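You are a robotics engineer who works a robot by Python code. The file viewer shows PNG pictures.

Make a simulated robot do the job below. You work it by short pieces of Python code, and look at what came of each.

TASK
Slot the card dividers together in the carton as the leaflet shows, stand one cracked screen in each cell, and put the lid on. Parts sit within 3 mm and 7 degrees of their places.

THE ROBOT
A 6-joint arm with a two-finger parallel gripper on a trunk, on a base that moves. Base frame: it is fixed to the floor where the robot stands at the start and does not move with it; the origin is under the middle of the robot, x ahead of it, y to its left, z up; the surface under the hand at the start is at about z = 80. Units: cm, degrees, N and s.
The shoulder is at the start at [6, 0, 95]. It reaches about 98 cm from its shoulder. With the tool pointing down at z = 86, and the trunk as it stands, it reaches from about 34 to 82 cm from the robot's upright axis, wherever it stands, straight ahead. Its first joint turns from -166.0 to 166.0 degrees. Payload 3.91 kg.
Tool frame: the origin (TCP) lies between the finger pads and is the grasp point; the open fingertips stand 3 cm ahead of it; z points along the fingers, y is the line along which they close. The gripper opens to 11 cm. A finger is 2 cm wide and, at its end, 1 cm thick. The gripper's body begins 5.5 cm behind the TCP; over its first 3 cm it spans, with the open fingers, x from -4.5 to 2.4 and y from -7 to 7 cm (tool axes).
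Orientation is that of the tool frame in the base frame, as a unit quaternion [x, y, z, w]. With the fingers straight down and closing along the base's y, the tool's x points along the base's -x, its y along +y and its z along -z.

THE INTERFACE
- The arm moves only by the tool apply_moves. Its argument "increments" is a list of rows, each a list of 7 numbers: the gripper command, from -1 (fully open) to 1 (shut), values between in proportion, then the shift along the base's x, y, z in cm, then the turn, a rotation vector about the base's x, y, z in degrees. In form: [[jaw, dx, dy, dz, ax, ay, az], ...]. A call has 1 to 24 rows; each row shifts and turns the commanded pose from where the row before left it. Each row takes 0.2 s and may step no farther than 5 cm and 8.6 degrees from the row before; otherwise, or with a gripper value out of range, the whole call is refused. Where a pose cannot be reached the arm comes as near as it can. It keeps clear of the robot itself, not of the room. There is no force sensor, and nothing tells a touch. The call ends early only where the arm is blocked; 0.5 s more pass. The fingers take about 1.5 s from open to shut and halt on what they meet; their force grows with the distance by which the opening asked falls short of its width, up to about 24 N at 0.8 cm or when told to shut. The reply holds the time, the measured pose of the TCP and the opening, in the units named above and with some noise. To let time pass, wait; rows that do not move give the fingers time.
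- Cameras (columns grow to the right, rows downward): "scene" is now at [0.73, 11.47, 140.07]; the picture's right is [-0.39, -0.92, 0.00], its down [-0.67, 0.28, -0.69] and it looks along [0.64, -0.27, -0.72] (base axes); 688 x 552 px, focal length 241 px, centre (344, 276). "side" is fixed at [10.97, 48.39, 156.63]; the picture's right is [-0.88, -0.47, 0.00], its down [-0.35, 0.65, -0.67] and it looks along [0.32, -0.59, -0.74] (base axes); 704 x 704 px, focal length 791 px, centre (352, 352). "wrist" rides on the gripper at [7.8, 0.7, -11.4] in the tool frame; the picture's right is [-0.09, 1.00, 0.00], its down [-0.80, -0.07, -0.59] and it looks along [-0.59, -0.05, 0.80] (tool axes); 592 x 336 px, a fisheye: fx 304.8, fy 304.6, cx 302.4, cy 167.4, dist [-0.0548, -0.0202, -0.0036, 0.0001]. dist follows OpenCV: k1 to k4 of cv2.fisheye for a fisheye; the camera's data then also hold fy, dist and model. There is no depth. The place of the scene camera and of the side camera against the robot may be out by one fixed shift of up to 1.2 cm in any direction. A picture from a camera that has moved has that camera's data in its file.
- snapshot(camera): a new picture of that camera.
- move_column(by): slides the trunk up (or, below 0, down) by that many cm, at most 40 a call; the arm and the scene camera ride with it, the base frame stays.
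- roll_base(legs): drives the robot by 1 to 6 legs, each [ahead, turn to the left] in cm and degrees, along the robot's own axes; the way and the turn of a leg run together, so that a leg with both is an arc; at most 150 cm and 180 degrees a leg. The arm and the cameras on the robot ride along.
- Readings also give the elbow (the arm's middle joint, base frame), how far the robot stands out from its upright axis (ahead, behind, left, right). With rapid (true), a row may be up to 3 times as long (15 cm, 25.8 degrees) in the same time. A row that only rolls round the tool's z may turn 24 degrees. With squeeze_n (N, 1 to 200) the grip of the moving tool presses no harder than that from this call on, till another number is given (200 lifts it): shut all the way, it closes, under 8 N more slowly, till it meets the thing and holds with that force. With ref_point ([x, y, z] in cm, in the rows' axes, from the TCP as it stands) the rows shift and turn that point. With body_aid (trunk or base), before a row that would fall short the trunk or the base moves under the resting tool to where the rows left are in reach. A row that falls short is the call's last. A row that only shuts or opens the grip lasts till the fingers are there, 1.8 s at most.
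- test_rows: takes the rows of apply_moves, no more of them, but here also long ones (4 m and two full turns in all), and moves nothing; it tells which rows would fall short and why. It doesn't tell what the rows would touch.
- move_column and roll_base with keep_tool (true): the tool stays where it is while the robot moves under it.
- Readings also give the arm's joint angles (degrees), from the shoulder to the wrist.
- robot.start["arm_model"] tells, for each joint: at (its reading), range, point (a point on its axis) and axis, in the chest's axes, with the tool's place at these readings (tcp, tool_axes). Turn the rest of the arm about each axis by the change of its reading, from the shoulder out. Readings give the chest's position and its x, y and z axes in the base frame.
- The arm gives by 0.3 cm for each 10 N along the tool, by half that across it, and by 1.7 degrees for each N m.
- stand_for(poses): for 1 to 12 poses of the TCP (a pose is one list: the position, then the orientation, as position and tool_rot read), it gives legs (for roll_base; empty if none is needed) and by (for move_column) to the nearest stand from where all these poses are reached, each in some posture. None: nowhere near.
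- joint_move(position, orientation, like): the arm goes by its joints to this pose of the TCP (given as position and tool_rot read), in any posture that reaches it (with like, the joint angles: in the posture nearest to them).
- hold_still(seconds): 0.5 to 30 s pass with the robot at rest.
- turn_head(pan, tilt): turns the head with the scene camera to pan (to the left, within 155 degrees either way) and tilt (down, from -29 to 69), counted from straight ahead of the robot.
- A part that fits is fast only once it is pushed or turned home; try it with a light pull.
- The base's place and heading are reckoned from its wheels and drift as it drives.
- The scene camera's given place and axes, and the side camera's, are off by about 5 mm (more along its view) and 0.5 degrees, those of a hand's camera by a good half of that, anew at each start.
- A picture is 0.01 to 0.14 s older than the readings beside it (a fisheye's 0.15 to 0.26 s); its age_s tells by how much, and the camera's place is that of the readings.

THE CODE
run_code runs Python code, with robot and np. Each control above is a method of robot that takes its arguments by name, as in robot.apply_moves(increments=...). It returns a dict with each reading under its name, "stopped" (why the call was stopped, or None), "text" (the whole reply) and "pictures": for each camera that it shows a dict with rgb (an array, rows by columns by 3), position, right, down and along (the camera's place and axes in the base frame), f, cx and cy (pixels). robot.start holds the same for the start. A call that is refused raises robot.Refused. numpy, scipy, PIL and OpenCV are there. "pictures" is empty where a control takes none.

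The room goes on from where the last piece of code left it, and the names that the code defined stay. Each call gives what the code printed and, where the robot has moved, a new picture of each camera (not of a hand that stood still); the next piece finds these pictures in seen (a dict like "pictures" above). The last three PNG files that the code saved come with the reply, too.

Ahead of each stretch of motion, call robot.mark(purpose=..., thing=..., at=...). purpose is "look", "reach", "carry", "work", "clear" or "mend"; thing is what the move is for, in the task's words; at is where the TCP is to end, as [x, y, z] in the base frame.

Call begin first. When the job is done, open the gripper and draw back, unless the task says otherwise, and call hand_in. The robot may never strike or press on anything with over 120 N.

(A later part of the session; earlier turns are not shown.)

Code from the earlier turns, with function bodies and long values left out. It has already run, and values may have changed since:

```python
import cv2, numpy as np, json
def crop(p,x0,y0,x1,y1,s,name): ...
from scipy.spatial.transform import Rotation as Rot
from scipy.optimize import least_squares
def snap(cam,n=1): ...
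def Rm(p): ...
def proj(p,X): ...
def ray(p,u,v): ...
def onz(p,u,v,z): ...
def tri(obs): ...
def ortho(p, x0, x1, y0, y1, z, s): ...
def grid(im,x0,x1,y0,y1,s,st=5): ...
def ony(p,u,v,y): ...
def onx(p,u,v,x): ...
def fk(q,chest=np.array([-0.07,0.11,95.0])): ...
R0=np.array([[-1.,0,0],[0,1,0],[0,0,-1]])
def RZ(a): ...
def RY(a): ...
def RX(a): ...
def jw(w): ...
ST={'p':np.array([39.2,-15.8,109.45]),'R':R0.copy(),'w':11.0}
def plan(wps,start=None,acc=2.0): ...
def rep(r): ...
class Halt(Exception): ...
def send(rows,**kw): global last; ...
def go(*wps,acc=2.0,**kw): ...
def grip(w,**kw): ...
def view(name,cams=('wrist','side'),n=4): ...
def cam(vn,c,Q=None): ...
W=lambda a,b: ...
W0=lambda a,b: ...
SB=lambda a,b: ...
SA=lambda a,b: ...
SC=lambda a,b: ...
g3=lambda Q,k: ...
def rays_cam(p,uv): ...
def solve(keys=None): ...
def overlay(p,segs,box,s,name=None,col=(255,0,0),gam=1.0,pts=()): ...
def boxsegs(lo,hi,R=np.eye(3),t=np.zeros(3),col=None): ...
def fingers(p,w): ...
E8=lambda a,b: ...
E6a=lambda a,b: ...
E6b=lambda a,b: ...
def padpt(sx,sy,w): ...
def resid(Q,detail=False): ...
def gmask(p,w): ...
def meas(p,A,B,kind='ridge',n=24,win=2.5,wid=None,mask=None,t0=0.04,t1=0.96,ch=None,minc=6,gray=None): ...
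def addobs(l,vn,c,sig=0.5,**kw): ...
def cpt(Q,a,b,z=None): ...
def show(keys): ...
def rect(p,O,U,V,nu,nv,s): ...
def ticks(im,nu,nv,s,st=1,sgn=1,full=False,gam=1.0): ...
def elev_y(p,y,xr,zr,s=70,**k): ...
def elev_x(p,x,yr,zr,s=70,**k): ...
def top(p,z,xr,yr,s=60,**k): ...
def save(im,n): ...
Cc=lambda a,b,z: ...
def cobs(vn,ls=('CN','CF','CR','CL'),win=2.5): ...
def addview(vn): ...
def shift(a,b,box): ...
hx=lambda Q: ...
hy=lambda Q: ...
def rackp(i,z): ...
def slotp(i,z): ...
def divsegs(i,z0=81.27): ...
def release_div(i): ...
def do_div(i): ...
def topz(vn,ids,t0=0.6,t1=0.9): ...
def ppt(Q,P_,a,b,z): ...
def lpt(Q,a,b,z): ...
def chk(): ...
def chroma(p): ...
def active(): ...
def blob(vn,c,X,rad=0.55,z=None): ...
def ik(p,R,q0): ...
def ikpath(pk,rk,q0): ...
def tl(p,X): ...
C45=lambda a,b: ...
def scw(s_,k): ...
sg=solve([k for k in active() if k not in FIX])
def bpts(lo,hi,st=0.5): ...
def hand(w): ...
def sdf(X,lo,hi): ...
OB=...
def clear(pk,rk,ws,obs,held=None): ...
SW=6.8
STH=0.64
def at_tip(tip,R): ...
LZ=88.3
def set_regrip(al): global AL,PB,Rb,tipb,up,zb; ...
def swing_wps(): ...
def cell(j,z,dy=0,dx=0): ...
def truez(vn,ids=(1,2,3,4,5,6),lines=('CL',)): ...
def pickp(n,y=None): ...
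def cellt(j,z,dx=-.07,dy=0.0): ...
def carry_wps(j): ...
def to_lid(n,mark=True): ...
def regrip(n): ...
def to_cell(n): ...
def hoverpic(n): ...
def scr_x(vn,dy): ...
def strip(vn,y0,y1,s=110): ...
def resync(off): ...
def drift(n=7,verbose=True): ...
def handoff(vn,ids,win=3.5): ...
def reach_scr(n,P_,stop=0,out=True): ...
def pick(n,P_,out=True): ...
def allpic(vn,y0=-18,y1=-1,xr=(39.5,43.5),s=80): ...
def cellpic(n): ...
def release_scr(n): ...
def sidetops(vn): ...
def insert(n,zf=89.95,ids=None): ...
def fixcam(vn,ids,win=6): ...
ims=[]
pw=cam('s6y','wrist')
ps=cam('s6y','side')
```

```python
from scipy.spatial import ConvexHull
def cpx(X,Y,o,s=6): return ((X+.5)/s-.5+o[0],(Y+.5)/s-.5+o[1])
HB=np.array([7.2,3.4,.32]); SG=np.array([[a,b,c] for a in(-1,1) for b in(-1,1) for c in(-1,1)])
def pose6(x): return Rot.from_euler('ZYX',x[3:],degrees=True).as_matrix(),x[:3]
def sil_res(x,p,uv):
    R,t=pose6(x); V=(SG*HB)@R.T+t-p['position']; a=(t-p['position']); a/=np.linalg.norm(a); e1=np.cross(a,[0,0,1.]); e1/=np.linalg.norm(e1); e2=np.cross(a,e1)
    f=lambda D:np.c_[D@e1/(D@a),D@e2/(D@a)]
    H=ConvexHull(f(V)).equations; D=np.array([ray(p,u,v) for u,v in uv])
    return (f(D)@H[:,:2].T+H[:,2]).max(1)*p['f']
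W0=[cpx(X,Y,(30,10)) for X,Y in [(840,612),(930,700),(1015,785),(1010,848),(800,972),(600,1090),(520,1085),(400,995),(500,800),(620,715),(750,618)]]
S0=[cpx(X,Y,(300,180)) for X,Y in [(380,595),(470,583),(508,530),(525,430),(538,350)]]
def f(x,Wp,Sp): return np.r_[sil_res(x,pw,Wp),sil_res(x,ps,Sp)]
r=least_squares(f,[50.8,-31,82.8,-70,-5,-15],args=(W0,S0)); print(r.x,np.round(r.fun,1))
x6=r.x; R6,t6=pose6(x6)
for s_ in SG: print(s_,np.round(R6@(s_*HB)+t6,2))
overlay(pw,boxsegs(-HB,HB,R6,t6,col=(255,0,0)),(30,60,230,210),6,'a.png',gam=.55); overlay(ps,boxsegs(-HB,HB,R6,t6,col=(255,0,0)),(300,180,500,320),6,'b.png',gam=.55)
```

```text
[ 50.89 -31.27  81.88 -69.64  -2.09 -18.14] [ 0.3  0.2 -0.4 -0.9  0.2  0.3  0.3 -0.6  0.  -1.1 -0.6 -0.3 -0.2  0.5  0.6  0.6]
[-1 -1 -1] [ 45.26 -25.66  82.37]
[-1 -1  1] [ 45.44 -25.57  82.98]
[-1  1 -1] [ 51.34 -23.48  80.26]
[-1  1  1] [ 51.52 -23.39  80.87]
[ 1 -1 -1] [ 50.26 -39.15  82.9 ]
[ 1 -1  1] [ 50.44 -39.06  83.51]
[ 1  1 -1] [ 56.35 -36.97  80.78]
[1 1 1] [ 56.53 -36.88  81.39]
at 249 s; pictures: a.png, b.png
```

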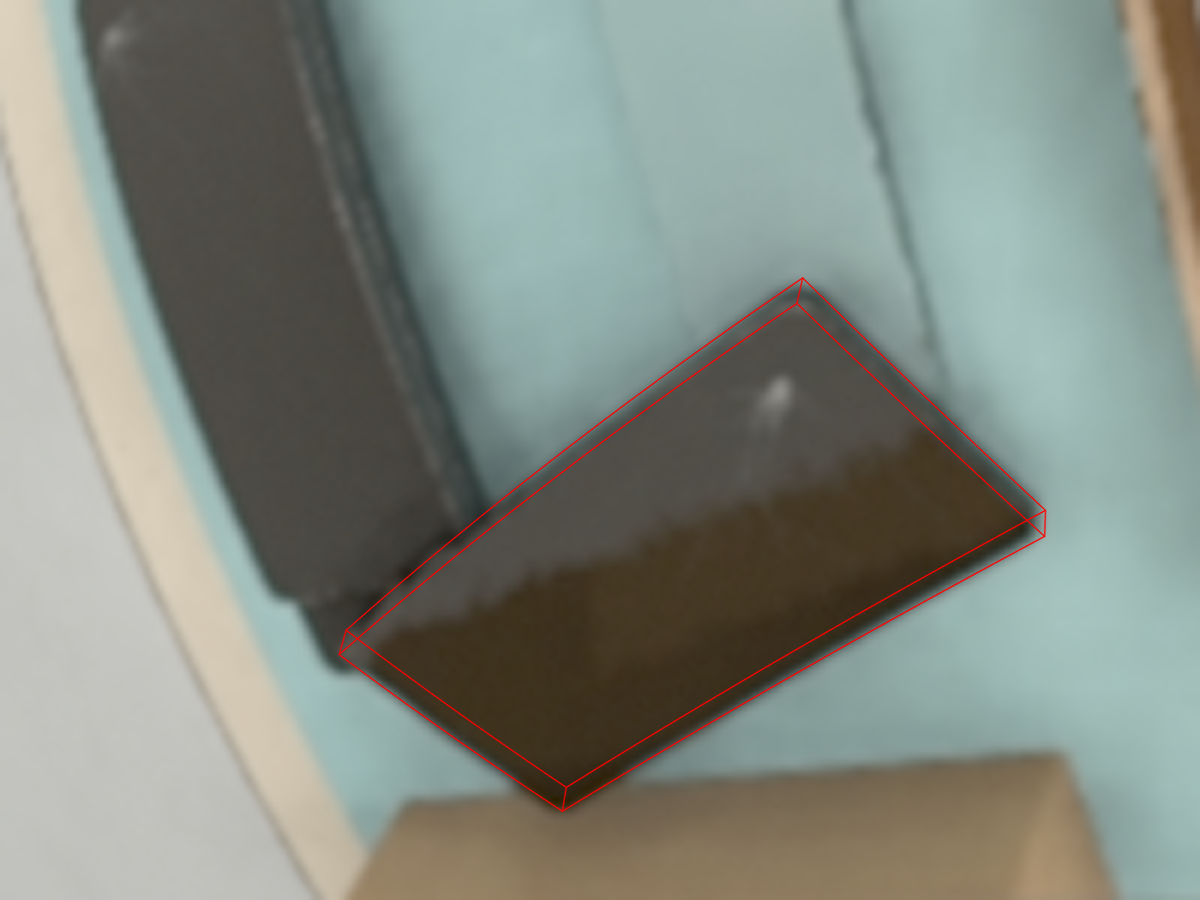

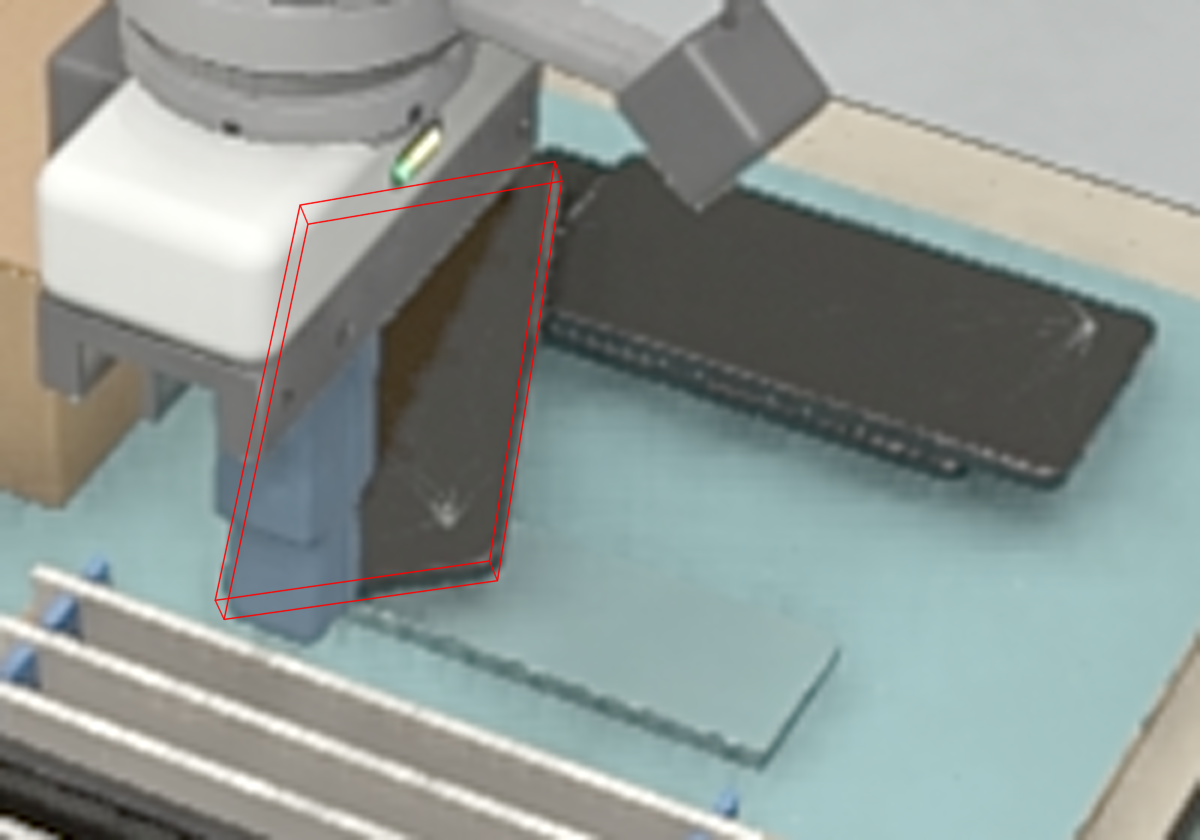

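```python
PBc=np.array([49.5,-34.55,82.98]); SPc=np.array([48.55,-23.75,81.68])
def phys(x):
    R,t=pose6(x); c1=R@(np.array([-1,1,-1])*HB)+t; c2=R@(np.array([1,1,-1])*HB)+t
    return c1[2]-81.0,c2[2]-81.0,(R.T@(PBc-t))+[0,0,.32],(R.T@(SPc-t))+[0,0,.32]
def f2(x,Wp,Sp,mode):
    a,b,c,d=phys(x); ex=[min(a,0)*20,min(b,0)*20,max(c[2],0)*10,max(d[2],0)*10]
    if mode==1: ex+=[a*10,b*10,c[2]*10]
    return np.r_[sil_res(x[:6],pw,Wp)+0.3,sil_res(x[:6],ps,Sp)+0.3,ex]
for mode in (0,1):
    r=least_squares(f2,x6,args=(W0,S0,mode)); print(mode,r.x,np.round(r.fun,1),phys(r.x))
x6=r.x; R6,t6=pose6(x6)
for s_ in SG: print(s_,np.round(R6@(s_*HB)+t6,2))
overlay(pw,boxsegs(-HB,HB,R6,t6,col=(255,0,0)),(30,60,230,210),6,'a.png',gam=.55)
print(OB)
```

```text
0 [ 50.56 -30.82  82.49 -69.57  -1.2  -18.05] [-0.1 -0.3 -1.  -1.8 -0.3  0.1  0.3 -0.7 -0.2 -1.3 -0.9  1.   1.1  0.1  0.2  0.3 -0.4  0.   0.1  0. ] (np.float64(-0.01982201111424331), np.float64(0.28171119189082106), array([ 3.13, -2.31,  0.01]), array([-7.34,  0.76, -0.12]))
1 [ 50.58 -30.81  82.45 -69.19  -0.57 -18.84] [ 0.4 -0.2 -1.2 -1.5 -0.1  0.2  1.2 -0.3  0.1 -1.1 -0.8  1.1  1.6  0.1  0.4  0.5 -0.4  0.   0.4  0.  -0.2  1.2  0.4] (np.float64(-0.021099864753693964), np.float64(0.12116549497118001), array([ 3.12, -2.37,  0.04]), array([-7.32,  0.81, -0.14]))
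[-1 -1 -1] [ 44.91 -25.25  83.17]
[-1 -1  1] [ 45.1  -25.17  83.78]
[-1  1 -1] [ 50.94 -22.98  80.98]
[-1  1  1] [ 51.13 -22.9   81.58]
[ 1 -1 -1] [ 50.03 -38.71  83.32]
[ 1 -1  1] [ 50.22 -38.63  83.92]
[ 1  1 -1] [ 56.05 -36.44  81.12]
[1 1 1] [ 56.24 -36.36  81.73]
{'lid': ([56.2, -42.4, 81], [75.15, -24.25, 88.27]), 'pileA': ([35, -29.4, 81], [51.7, -22.5, 83.65]), 'pileB': ([35, -41.3, 81], [51.7, -34.45, 84.3]), 'carton': ([34.6, -18.5, 81], [52.8, -1.05, 86.65]), 'table': ([29.2, -120, 76], [90, 60, 81.0])}
at 249 s; pictures: a.png
```

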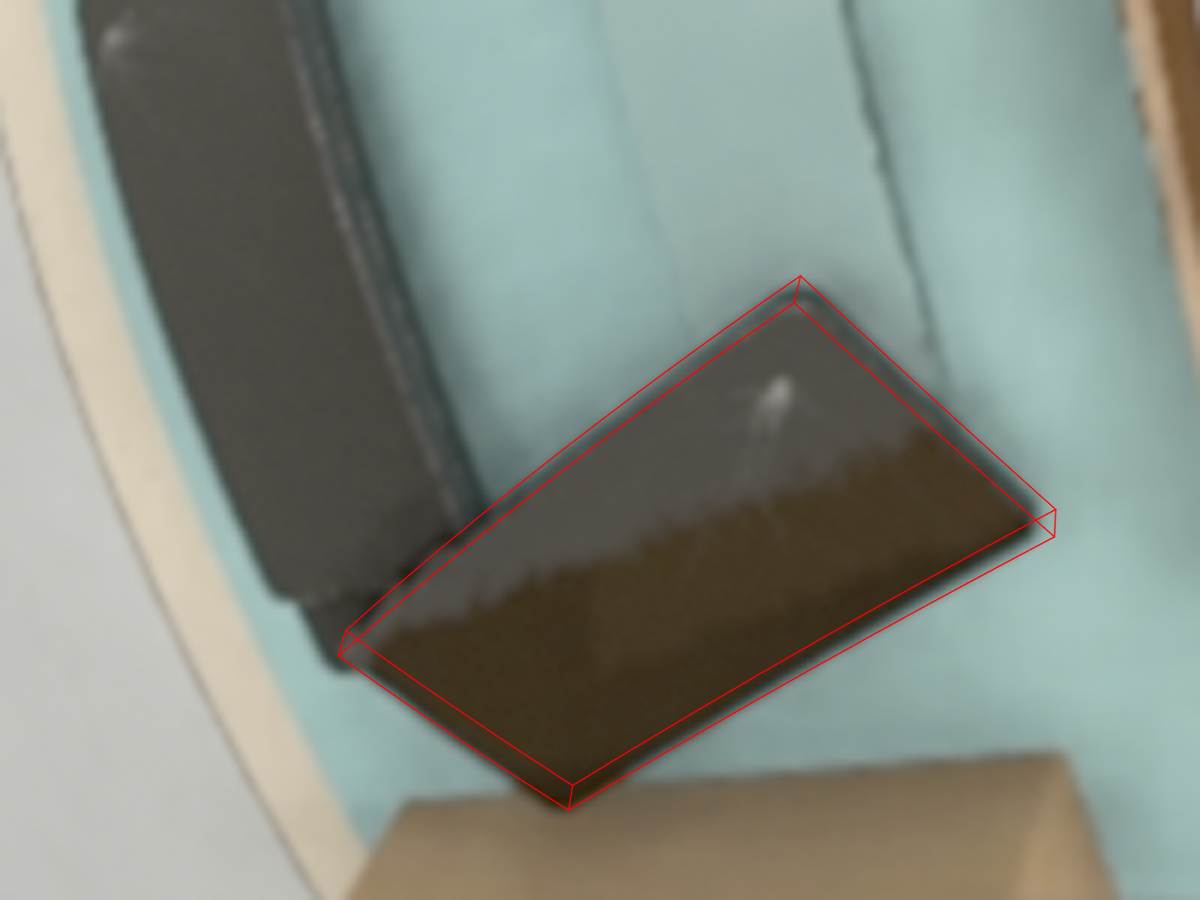

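```python
def grasp6(x,off=-0.5,ztip=81.08):
    R,t=pose6(x); Rg=RZ(x[3])@R0; c=t+R[:,0]*off
    return np.array([c[0],c[1],ztip+3]),Rg
G6,Rg6=grasp6(x6); print(G6)
wps=[dict(p=[45.5,-20,95.5],r=4),dict(p=G6+[-.3,0,10.2],R=Rg6,w=7.7,r=2),dict(p=G6+[0,0,8.0],v=2)]
wps[0]['w']=7.7
rows,e,pk,rk=plan(wps+[dict(p=G6,v=1.5)])
O={'lid':OB['lid'],'pileB':([35,-41.3,81],[51.7,-34.45,83.0]),'carton':([34.6,-18.5,81],[52.8,-1.05,88.1]),'spacerA':([37.4,-28.3,81],[48.7,-23.6,81.7])}
print(clear(pk,rk,[7.7]*len(pk),O)); print(robot.test_rows(increments=rows)['text'][:300])
robot.mark(purpose='mend',thing='cracked screen 6: pick it up from the mat',at=G6.tolist())
go(*wps); view('s6z',n=4); addview('s6z')
pw2=cam('s6z','wrist'); ps2=cam('s6z','side')
sg=boxsegs(-HB,HB,R6,t6,col=(255,0,0))+boxsegs(*OB['lid'],col=(0,0,255))
overlay(pw2,sg,(150,0,450,220),4,'a.png',gam=.55); overlay(ps2,sg,(280,160,500,320),6,'b.png',gam=.55)
```

```text
[ 50.4  -30.34  84.08]
Traceback (most recent call last):
  File "code82", line 9, in <module>
    print(clear(pk,rk,[7.7]*len(pk),O)); print(robot.test_rows(increments=rows)['text'][:300])
          ~~~~~^^^^^^^^^^^^^^^^^^^^^^^
  File "code43", line 25, in clear
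    R=rk[k].as_matrix(); H=hand(ws[k])
                           ~~~~^^^^^^^
  File "code43", line 13, in hand
    d.update(HB); return d
    ~~~~~~~~^^^^
TypeError: cannot convert dictionary update sequence element #0 to a sequence
at 249 s; pictures: none, as the robot has not moved
```

```python
import linecache
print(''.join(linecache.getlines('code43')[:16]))
```

```text
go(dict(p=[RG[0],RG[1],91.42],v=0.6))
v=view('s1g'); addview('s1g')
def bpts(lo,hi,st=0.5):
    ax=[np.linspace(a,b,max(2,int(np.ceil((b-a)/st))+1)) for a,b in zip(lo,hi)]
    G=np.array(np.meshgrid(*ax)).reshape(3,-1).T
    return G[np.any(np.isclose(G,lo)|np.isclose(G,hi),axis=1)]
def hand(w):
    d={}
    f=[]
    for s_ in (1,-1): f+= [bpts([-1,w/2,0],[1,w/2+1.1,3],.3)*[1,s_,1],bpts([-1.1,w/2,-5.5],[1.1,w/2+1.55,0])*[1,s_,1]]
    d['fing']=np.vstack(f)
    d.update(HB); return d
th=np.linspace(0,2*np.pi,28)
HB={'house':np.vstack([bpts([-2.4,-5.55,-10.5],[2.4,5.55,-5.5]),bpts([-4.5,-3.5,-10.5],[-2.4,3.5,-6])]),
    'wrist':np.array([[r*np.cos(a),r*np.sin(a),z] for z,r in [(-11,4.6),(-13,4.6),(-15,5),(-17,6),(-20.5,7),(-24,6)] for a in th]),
at 249 s; pictures: none, as the robot has not moved
```

```python
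L43=linecache.getlines('code43'); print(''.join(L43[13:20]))
HS=np.array([7.2,3.4,.32])
i0=13; i1=next(i for i in range(i0+1,len(L43)) if not L43[i].startswith(' '))
exec('th=np.linspace(0,2*np.pi,28)\n'+''.join(L43[i0:i1])); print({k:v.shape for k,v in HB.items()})
def sil_res(x,p,uv):
    R,t=pose6(x); V=(SG*HS)@R.T+t-p['position']; a=(t-p['position']); a/=np.linalg.norm(a); e1=np.cross(a,[0,0,1.]); e1/=np.linalg.norm(e1); e2=np.cross(a,e1)
    f=lambda D:np.c_[D@e1/(D@a),D@e2/(D@a)]
    H=ConvexHull(f(V)).equations; D=np.array([ray(p,u,v) for u,v in uv])
    return (f(D)@H[:,:2].T+H[:,2]).max(1)*p['f']
def phys(x):
    R,t=pose6(x); c1=R@(np.array([-1,1,-1])*HS)+t; c2=R@(np.array([1,1,-1])*HS)+t
    return c1[2]-81.0,c2[2]-81.0,(R.T@(PBc-t))+[0,0,.32],(R.T@(SPc-t))+[0,0,.32]
res=clear(pk,rk,[7.7]*len(pk),O); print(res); assert min(v[0] for v in res.values())>0.15
print(robot.test_rows(increments=rows)['text'][:300])
robot.mark(purpose='mend',thing='cracked screen 6: pick it up from the mat',at=G6.tolist())
go(*wps); view('s6z',n=4); addview('s6z')
pw2=cam('s6z','wrist'); ps2=cam('s6z','side')
sg=boxsegs(-HS,HS,R6,t6,col=(255,0,0))+boxsegs(*OB['lid'],col=(0,0,255))
overlay(pw2,sg,(150,0,450,220),4,'a.png',gam=.55); overlay(ps2,sg,(280,160,500,320),6,'b.png',gam=.55)
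```

```text
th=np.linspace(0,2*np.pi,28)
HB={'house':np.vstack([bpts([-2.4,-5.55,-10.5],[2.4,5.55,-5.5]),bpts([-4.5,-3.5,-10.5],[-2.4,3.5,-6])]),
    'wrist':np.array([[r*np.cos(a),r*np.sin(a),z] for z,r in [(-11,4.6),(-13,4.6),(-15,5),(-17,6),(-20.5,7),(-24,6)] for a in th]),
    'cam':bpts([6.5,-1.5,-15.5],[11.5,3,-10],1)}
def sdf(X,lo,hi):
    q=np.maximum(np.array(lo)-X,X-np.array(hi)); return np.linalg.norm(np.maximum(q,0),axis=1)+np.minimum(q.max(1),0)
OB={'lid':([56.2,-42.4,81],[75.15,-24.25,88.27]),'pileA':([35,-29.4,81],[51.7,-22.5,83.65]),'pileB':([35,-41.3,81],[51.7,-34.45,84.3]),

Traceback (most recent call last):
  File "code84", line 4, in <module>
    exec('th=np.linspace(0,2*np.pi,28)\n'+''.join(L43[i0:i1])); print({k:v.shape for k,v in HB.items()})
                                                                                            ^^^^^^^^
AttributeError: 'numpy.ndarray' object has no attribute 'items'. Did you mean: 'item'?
at 249 s; pictures: none, as the robot has not moved
```

```python
th=np.linspace(0,2*np.pi,28)
HB={'house':np.vstack([bpts([-2.4,-5.55,-10.5],[2.4,5.55,-5.5]),bpts([-4.5,-3.5,-10.5],[-2.4,3.5,-6])]),
    'wrist':np.array([[r*np.cos(a),r*np.sin(a),z] for z,r in [(-11,4.6),(-13,4.6),(-15,5),(-17,6),(-20.5,7),(-24,6)] for a in th]),
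    'cam':bpts([6.5,-1.5,-15.5],[11.5,3,-10],1)}
def sil_res(x,p,uv):
    R,t=pose6(x); V=(SG*HS)@R.T+t-p['position']; a=(t-p['position']); a/=np.linalg.norm(a); e1=np.cross(a,[0,0,1.]); e1/=np.linalg.norm(e1); e2=np.cross(a,e1)
    f=lambda D:np.c_[D@e1/(D@a),D@e2/(D@a)]
    H=ConvexHull(f(V)).equations; D=np.array([ray(p,u,v) for u,v in uv])
    return (f(D)@H[:,:2].T+H[:,2]).max(1)*p['f']
def phys(x):
    R,t=pose6(x); c1=R@(np.array([-1,1,-1])*HS)+t; c2=R@(np.array([1,1,-1])*HS)+t
    return c1[2]-81.0,c2[2]-81.0,(R.T@(PBc-t))+[0,0,.32],(R.T@(SPc-t))+[0,0,.32]
res=clear(pk,rk,[7.7]*len(pk),O); print(res); assert min(v[0] for v in res.values())>0.15
print(robot.test_rows(increments=rows)['text'][:300])
robot.mark(purpose='mend',thing='cracked screen 6: pick it up from the mat',at=G6.tolist())
go(*wps); view('s6z',n=4); addview('s6z')
pw2=cam('s6z','wrist'); ps2=cam('s6z','side')
sg=boxsegs(-HS,HS,R6,t6,col=(255,0,0))+boxsegs(*OB['lid'],col=(0,0,255))
overlay(pw2,sg,(150,0,450,220),4,'a.png',gam=.55); overlay(ps2,sg,(280,160,500,320),6,'b.png',gam=.55)
```

```text
{('fing', 'lid'): (0.36, 15), ('fing', 'pileB'): (1.42, 18), ('house', 'lid'): (1.31, 18)}
every row is in reach
t 252.0 pos [50.37, -30.29, 91.98] err [-0.03  0.05 -0.1 ] rot err [-0.19  0.13  0.38] w 7.67 q [34.2, 25.5, 0.0, 97.5, -0.2, 57.0, 34.9] chz 95.01
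at 252 s; pictures: scene, wrist, side, a.png, b.png
```

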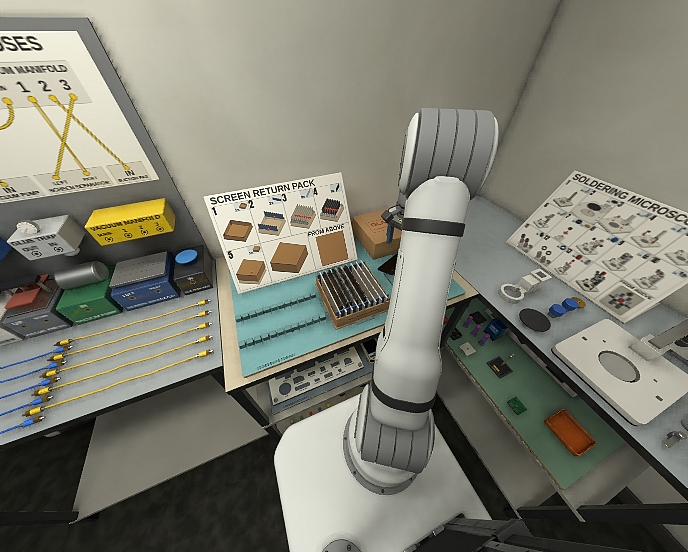

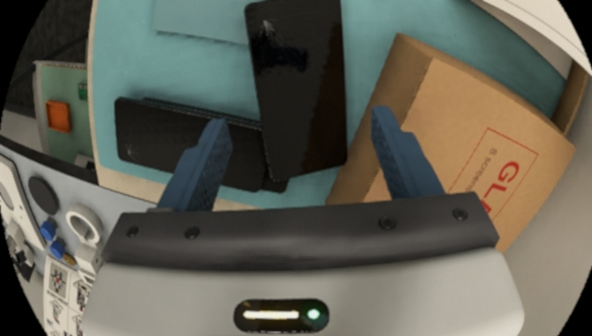

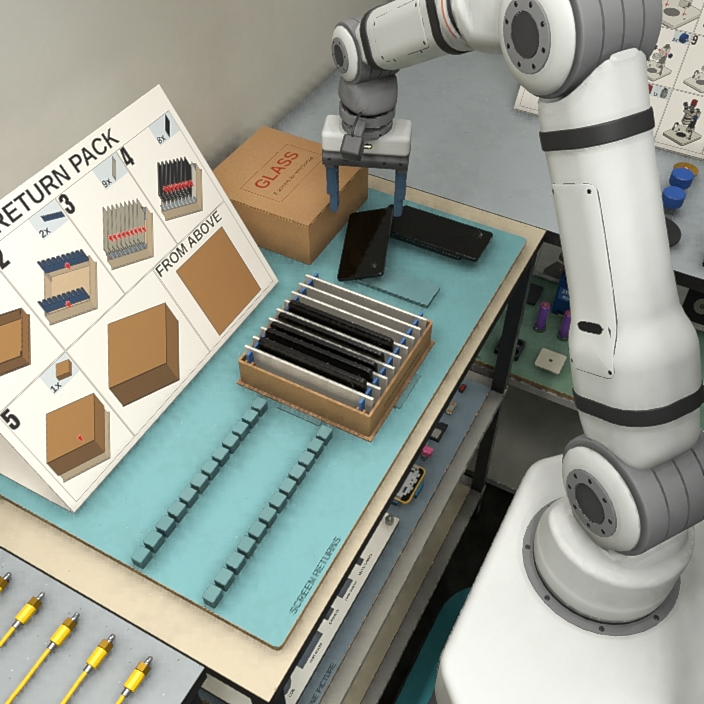

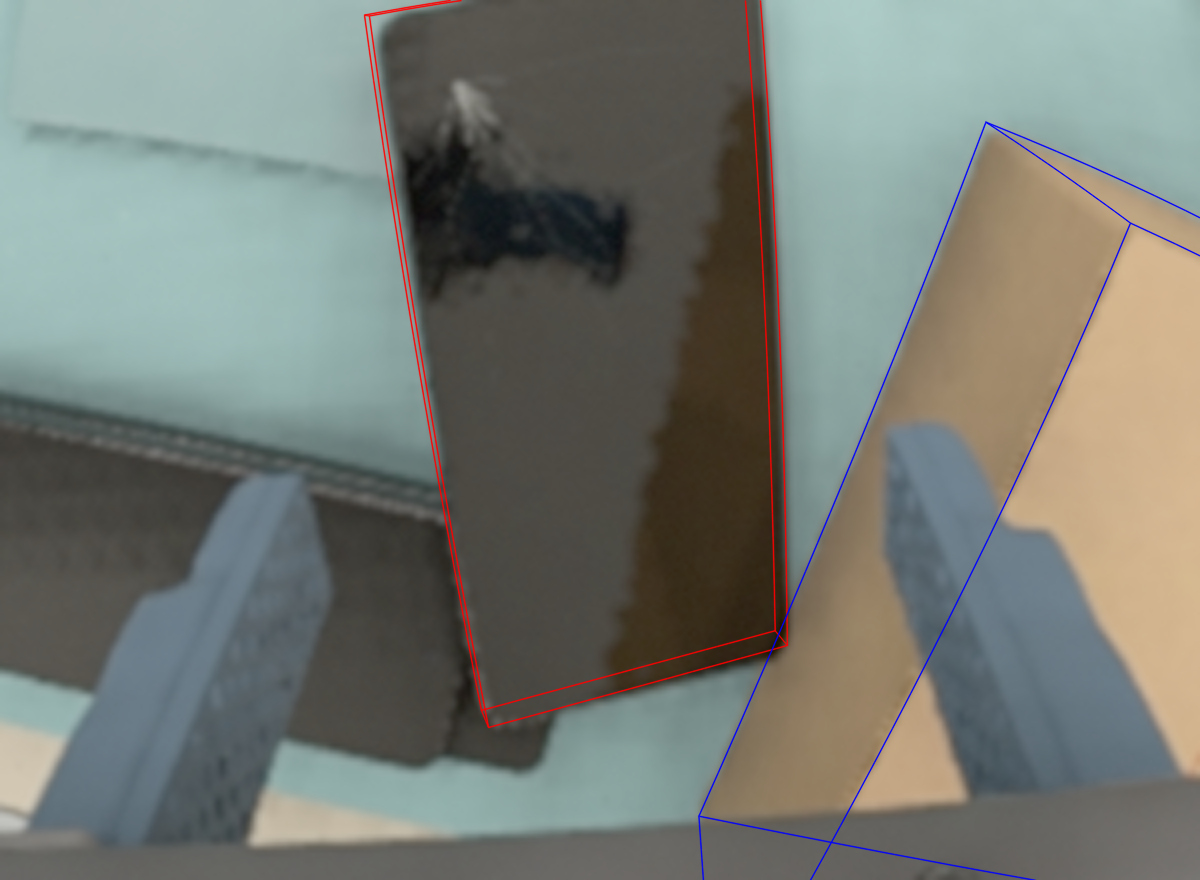

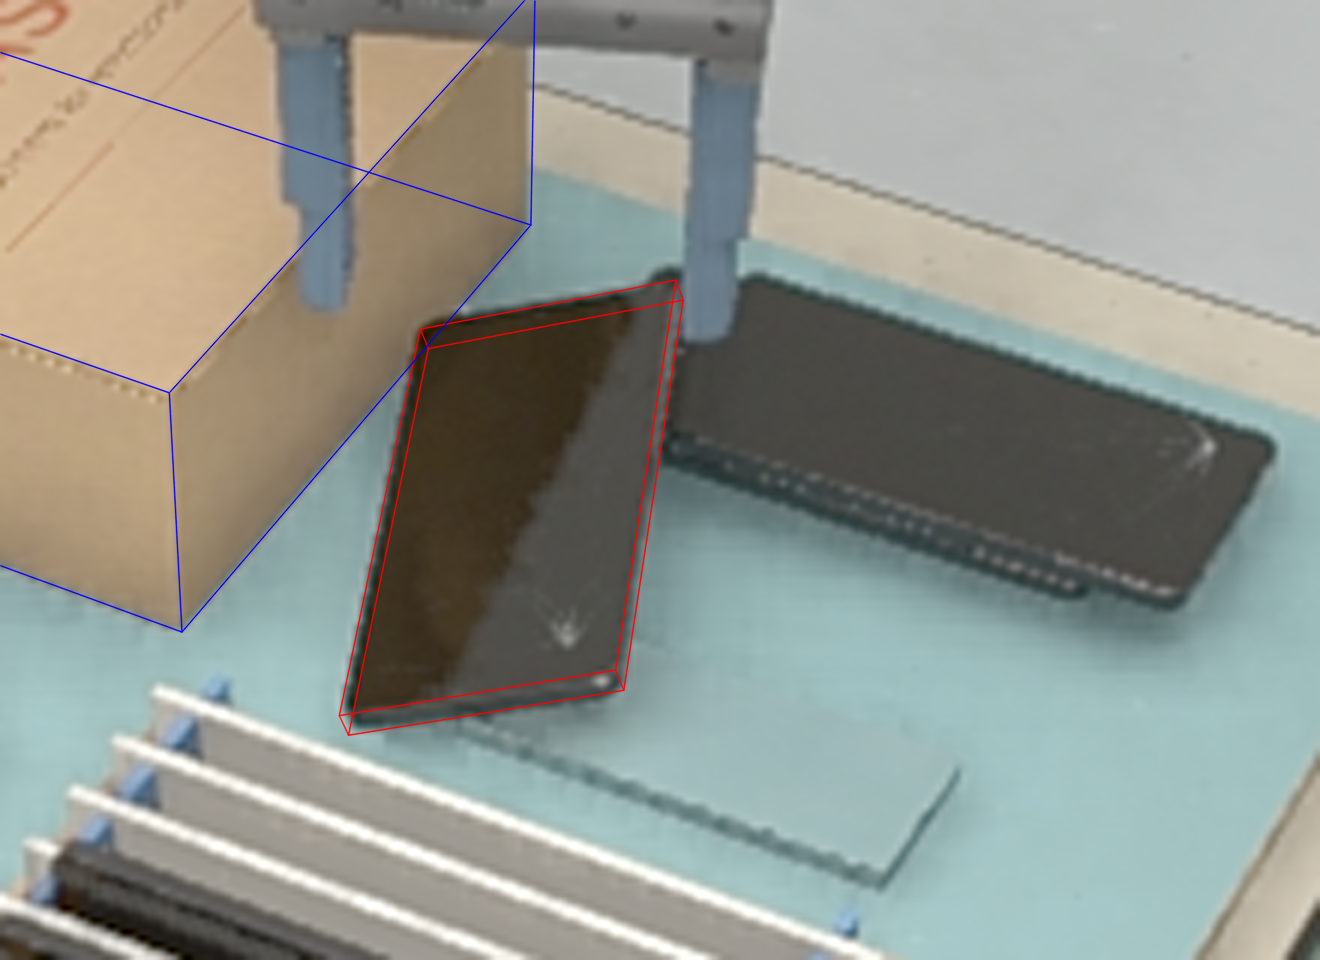

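```python
def sil_pts(x,p,win=4,minc=14):
    R,t=pose6(x); V=(SG*HS)@R.T+t; out=[]
    D=V-p['position']; a=(t-p['position']); a/=np.linalg.norm(a); e1=np.cross(a,[0,0,1.]); e1/=np.linalg.norm(e1); e2=np.cross(a,e1)
    H=ConvexHull(np.c_[D@e1/(D@a),D@e2/(D@a)]).vertices
    for i,j in zip(H,np.roll(H,-1)):
        L=np.linalg.norm(V[i]-V[j])
        if L<2: continue
        uv,_=meas(p,V[i],V[j],kind='0',n=int(L*1.2),win=win,t0=1.2/L,t1=1-1.2/L,minc=minc)
        out+=uv.tolist()
    return out
obs=[(q,sil_pts(x6,q)) for q in (pw,pw2,ps2)]; print([len(o[1]) for o in obs])
def f3(z):
    x=z[:6]; a,b,c,d=phys(x)
    return np.r_[np.concatenate([sil_res(x,q,uv)-z[6+i] for i,(q,uv) in enumerate(obs)]),min(a,b)*10,z[6:]*1.0]
r=least_squares(f3,np.r_[x6,0,0,0],loss='soft_l1'); print(r.x,np.round(r.fun,1),phys(r.x[:6]))
x6=r.x[:6]; R6,t6=pose6(x6)
for s_ in SG: print(s_,np.round(R6@(s_*HS)+t6,2))
G6,Rg6=grasp6(x6); print(G6)
sg=boxsegs(-HS,HS,R6,t6,col=(255,0,0))
overlay(pw2,sg,(150,0,450,220),4,'a.png',gam=.55); overlay(ps2,sg,(280,160,500,320),6,'b.png',gam=.55)
```

```text
[42, 35, 48]
[ 50.66 -30.93  82.34 -69.28  -2.33 -16.91  -0.67  -0.52  -0.37] [ 0.   0.1  0.  -0.2 -0.2 -0.1 -0.   0.1  0.2  0.2  0.2  0.   0.1  0.5  0.1  0.1  0.1 -0.3 -0.3 -0.2 -0.3 -0.2 -0.2 -0.2 -0.2 -0.1 -0.1 -0.1 -0.  -0.1 -0.2
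 -0.3 -0.1 -0.   0.3 -0.   0.2  0.2  0.3  0.1  0.   0.   0.2  0.1  0.  -0.2 -0.1 -0.2 -0.2 -0.2 -0.3 -0.2  0.2  0.1  0.2  0.1  0.1  0.1  0.2  0.   0.1  0.
  0.1  0.2  0.1  0.1  0.1 -0.3 -0.1  0.  -0.2 -0.3 -0.3 -0.1 -0.3  0.1  0.1 -0.1 -0.  -0.  -0.1  0.   0.1 -0.   0.   0.1  0.1  0.1  0.2  0.1  0.2  0.2  0.1
  0.2 -0.1 -0.1 -0.2 -0.1 -0.2 -0.2 -0.2 -0.2  1.3  0.   0.4  0.3  0.3  0.3  0.4 -0.4 -0.2 -0.5 -0.3 -0.4 -0.1 -0.2  0.  -0.3 -0.  -0.2 -0.   0.2 -0.2  0.
 -0.3 -2.4 -0.7 -0.5 -0.4] (np.float64(-0.24355917487957868), np.float64(0.34224370634218815), array([ 2.99, -2.42,  0.12]), array([-7.49,  0.64,  0.14]))
[-1 -1 -1] [ 44.98 -25.36  82.73]
[-1 -1  1] [ 45.14 -25.27  83.34]
[-1  1 -1] [ 51.09 -23.14  80.76]
[-1  1  1] [ 51.26 -23.05  81.37]
[ 1 -1 -1] [ 50.07 -38.82  83.32]
[ 1 -1  1] [ 50.24 -38.73  83.93]
[ 1  1 -1] [ 56.18 -36.59  81.34]
[1 1 1] [ 56.35 -36.5   81.95]
[ 50.49 -30.47  84.08]
at 252 s; pictures: a.png, b.png
```

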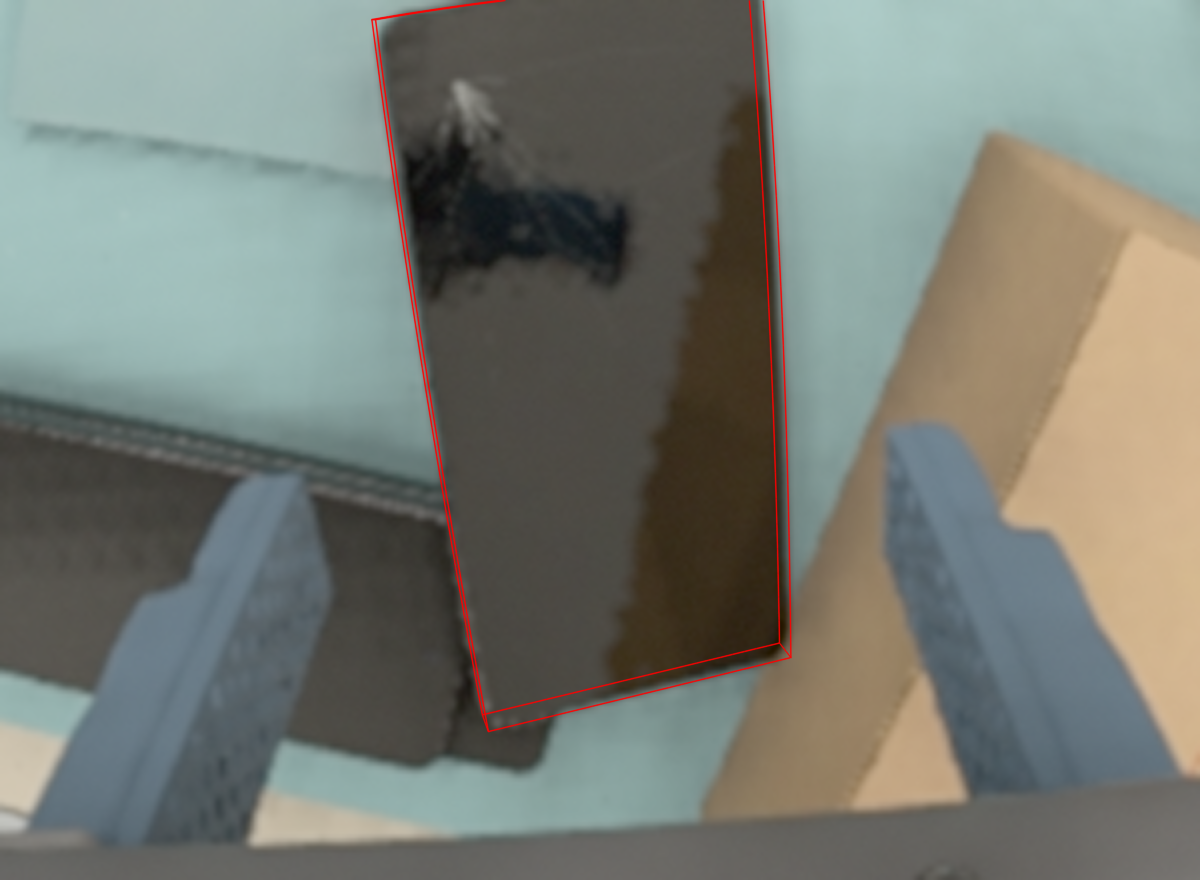

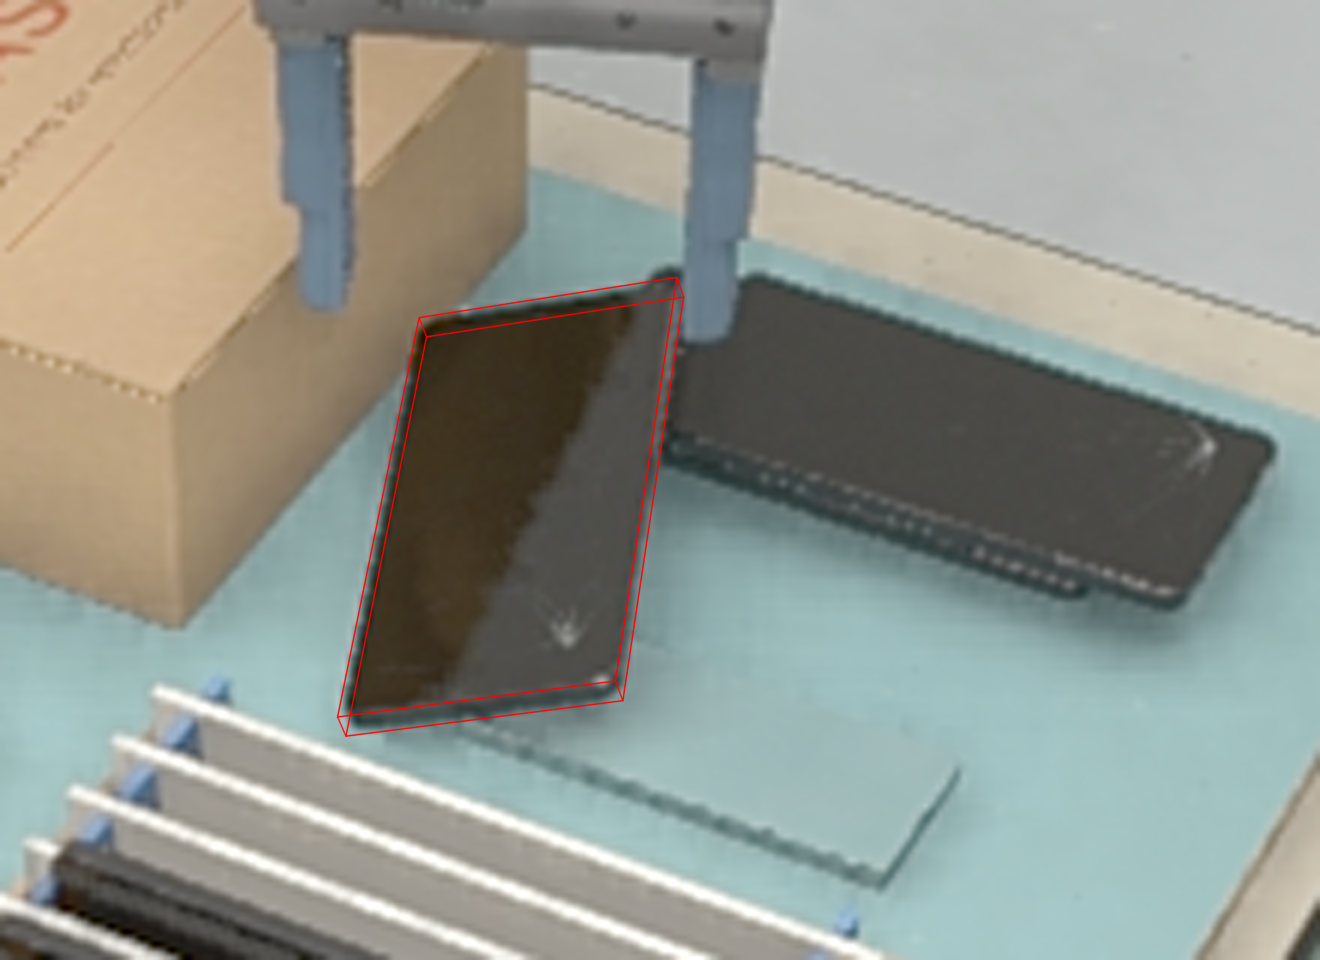

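```python
G=np.array([50.47,-30.52,84.0])
go(dict(p=G+[0,0,6.5],R=Rg6,v=2,r=.5),dict(p=G+[0,0,1.3],v=2,r=.1),dict(p=G,v=.7))
view('s6c',n=3); addview('s6c')
grip(0,squeeze_n=16)
view('s6d',n=3); addview('s6d')
a=overlay(cam('s6c','side'),sg,(310,170,440,300),5,gam=.55); b=overlay(cam('s6d','side'),sg,(310,170,440,300),5,gam=.55); save(np.hstack([a,b]),'a.png')
```

```text
t 253.7 pos [50.49, -30.4, 83.91] err [ 0.02  0.12 -0.09] rot err [-0.09  0.07 -0.1 ] w 7.67 q [34.3, 31.7, 0.0, 101.3, -0.1, 46.9, 35.1] chz 95.01  
t 254.6 pos [50.52, -30.4, 83.9] err [ 0.05  0.12 -0.1 ] rot err [-0.07 -0.09 -0.1 ] w 6.51 q [34.3, 31.8, 0.0, 101.3, -0.1, 46.9, 35.1] chz 95.0
at 255 s; pictures: scene, wrist, side, a.png
```

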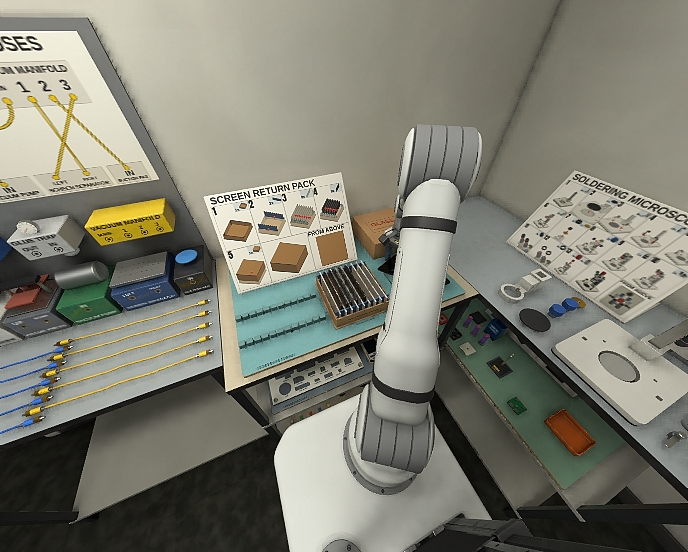

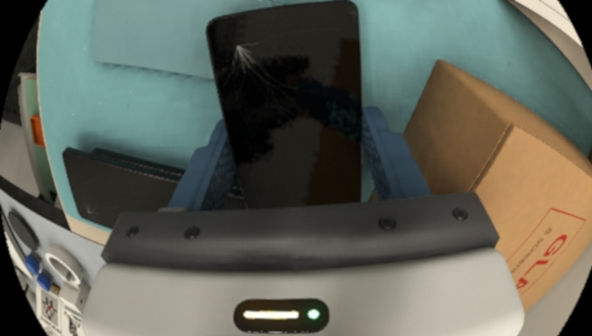

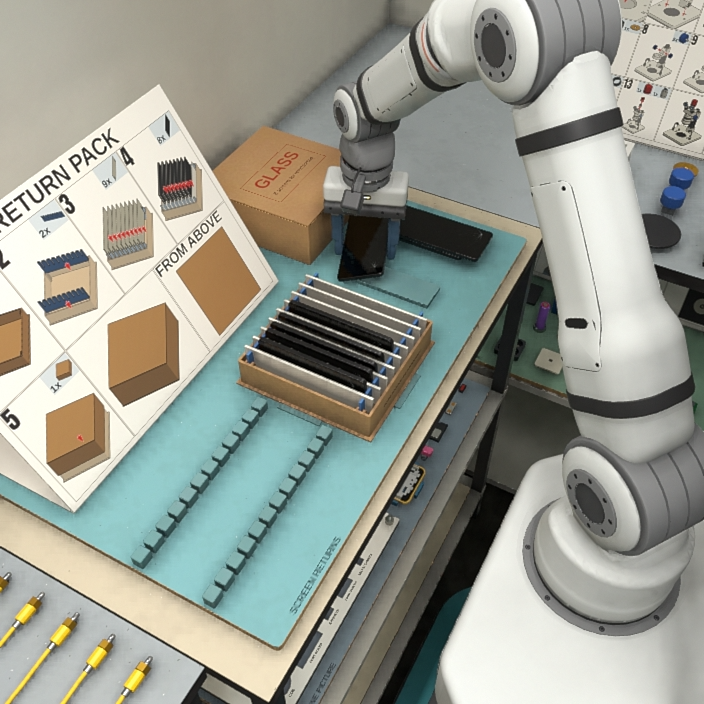

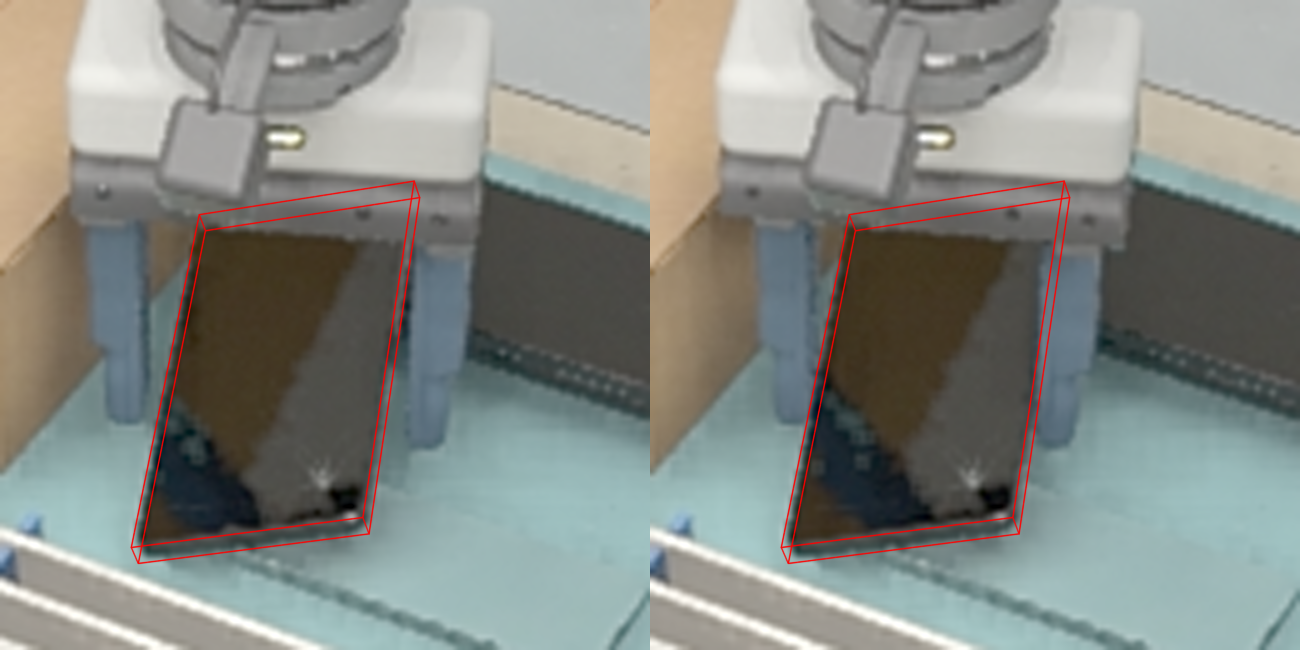

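```python
ph=ST['p']+[0.02,0.1,-0.05]; Rh=ST['R'].copy()
R6h=Rh.T@R6; t6h=Rh.T@(t6-ph); print(t6h)
robot.mark(purpose='mend',thing='cracked screen 6: back to the lid edge for the regrip',at=[56.9,-31.1,90.4])
go(dict(p=ST['p']+[-0.15,0,0.6],v=.5,r=.3),dict(p=ST['p']+[-0.45,0,1.6],v=.8))
view('s6e',n=3); addview('s6e')
def held_segs(p): return boxsegs(-HS,HS,p['Rt']@R6h,p['pt']+[0.02,.1,-.05]+p['Rt']@t6h,col=(255,0,0))
p=cam('s6e','wrist'); a=overlay(cam('s6e','side'),held_segs(p),(310,170,440,300),6,gam=.55); b=overlay(p,held_segs(p),(170,0,430,260),3,gam=.55); save(np.hstack([a,b]),'a.png')
```

```text
[-0.54 -0.02  1.61]
t 255.6 pos [49.95, -30.46, 85.5] err [-0.07  0.06 -0.1 ] rot err [-0.07 -0.09 -0.1 ] w 6.51 q [34.6, 30.0, 0.0, 101.6, -0.1, 48.4, 34.8] chz 95.0
at 256 s; pictures: scene, wrist, side, a.png
```

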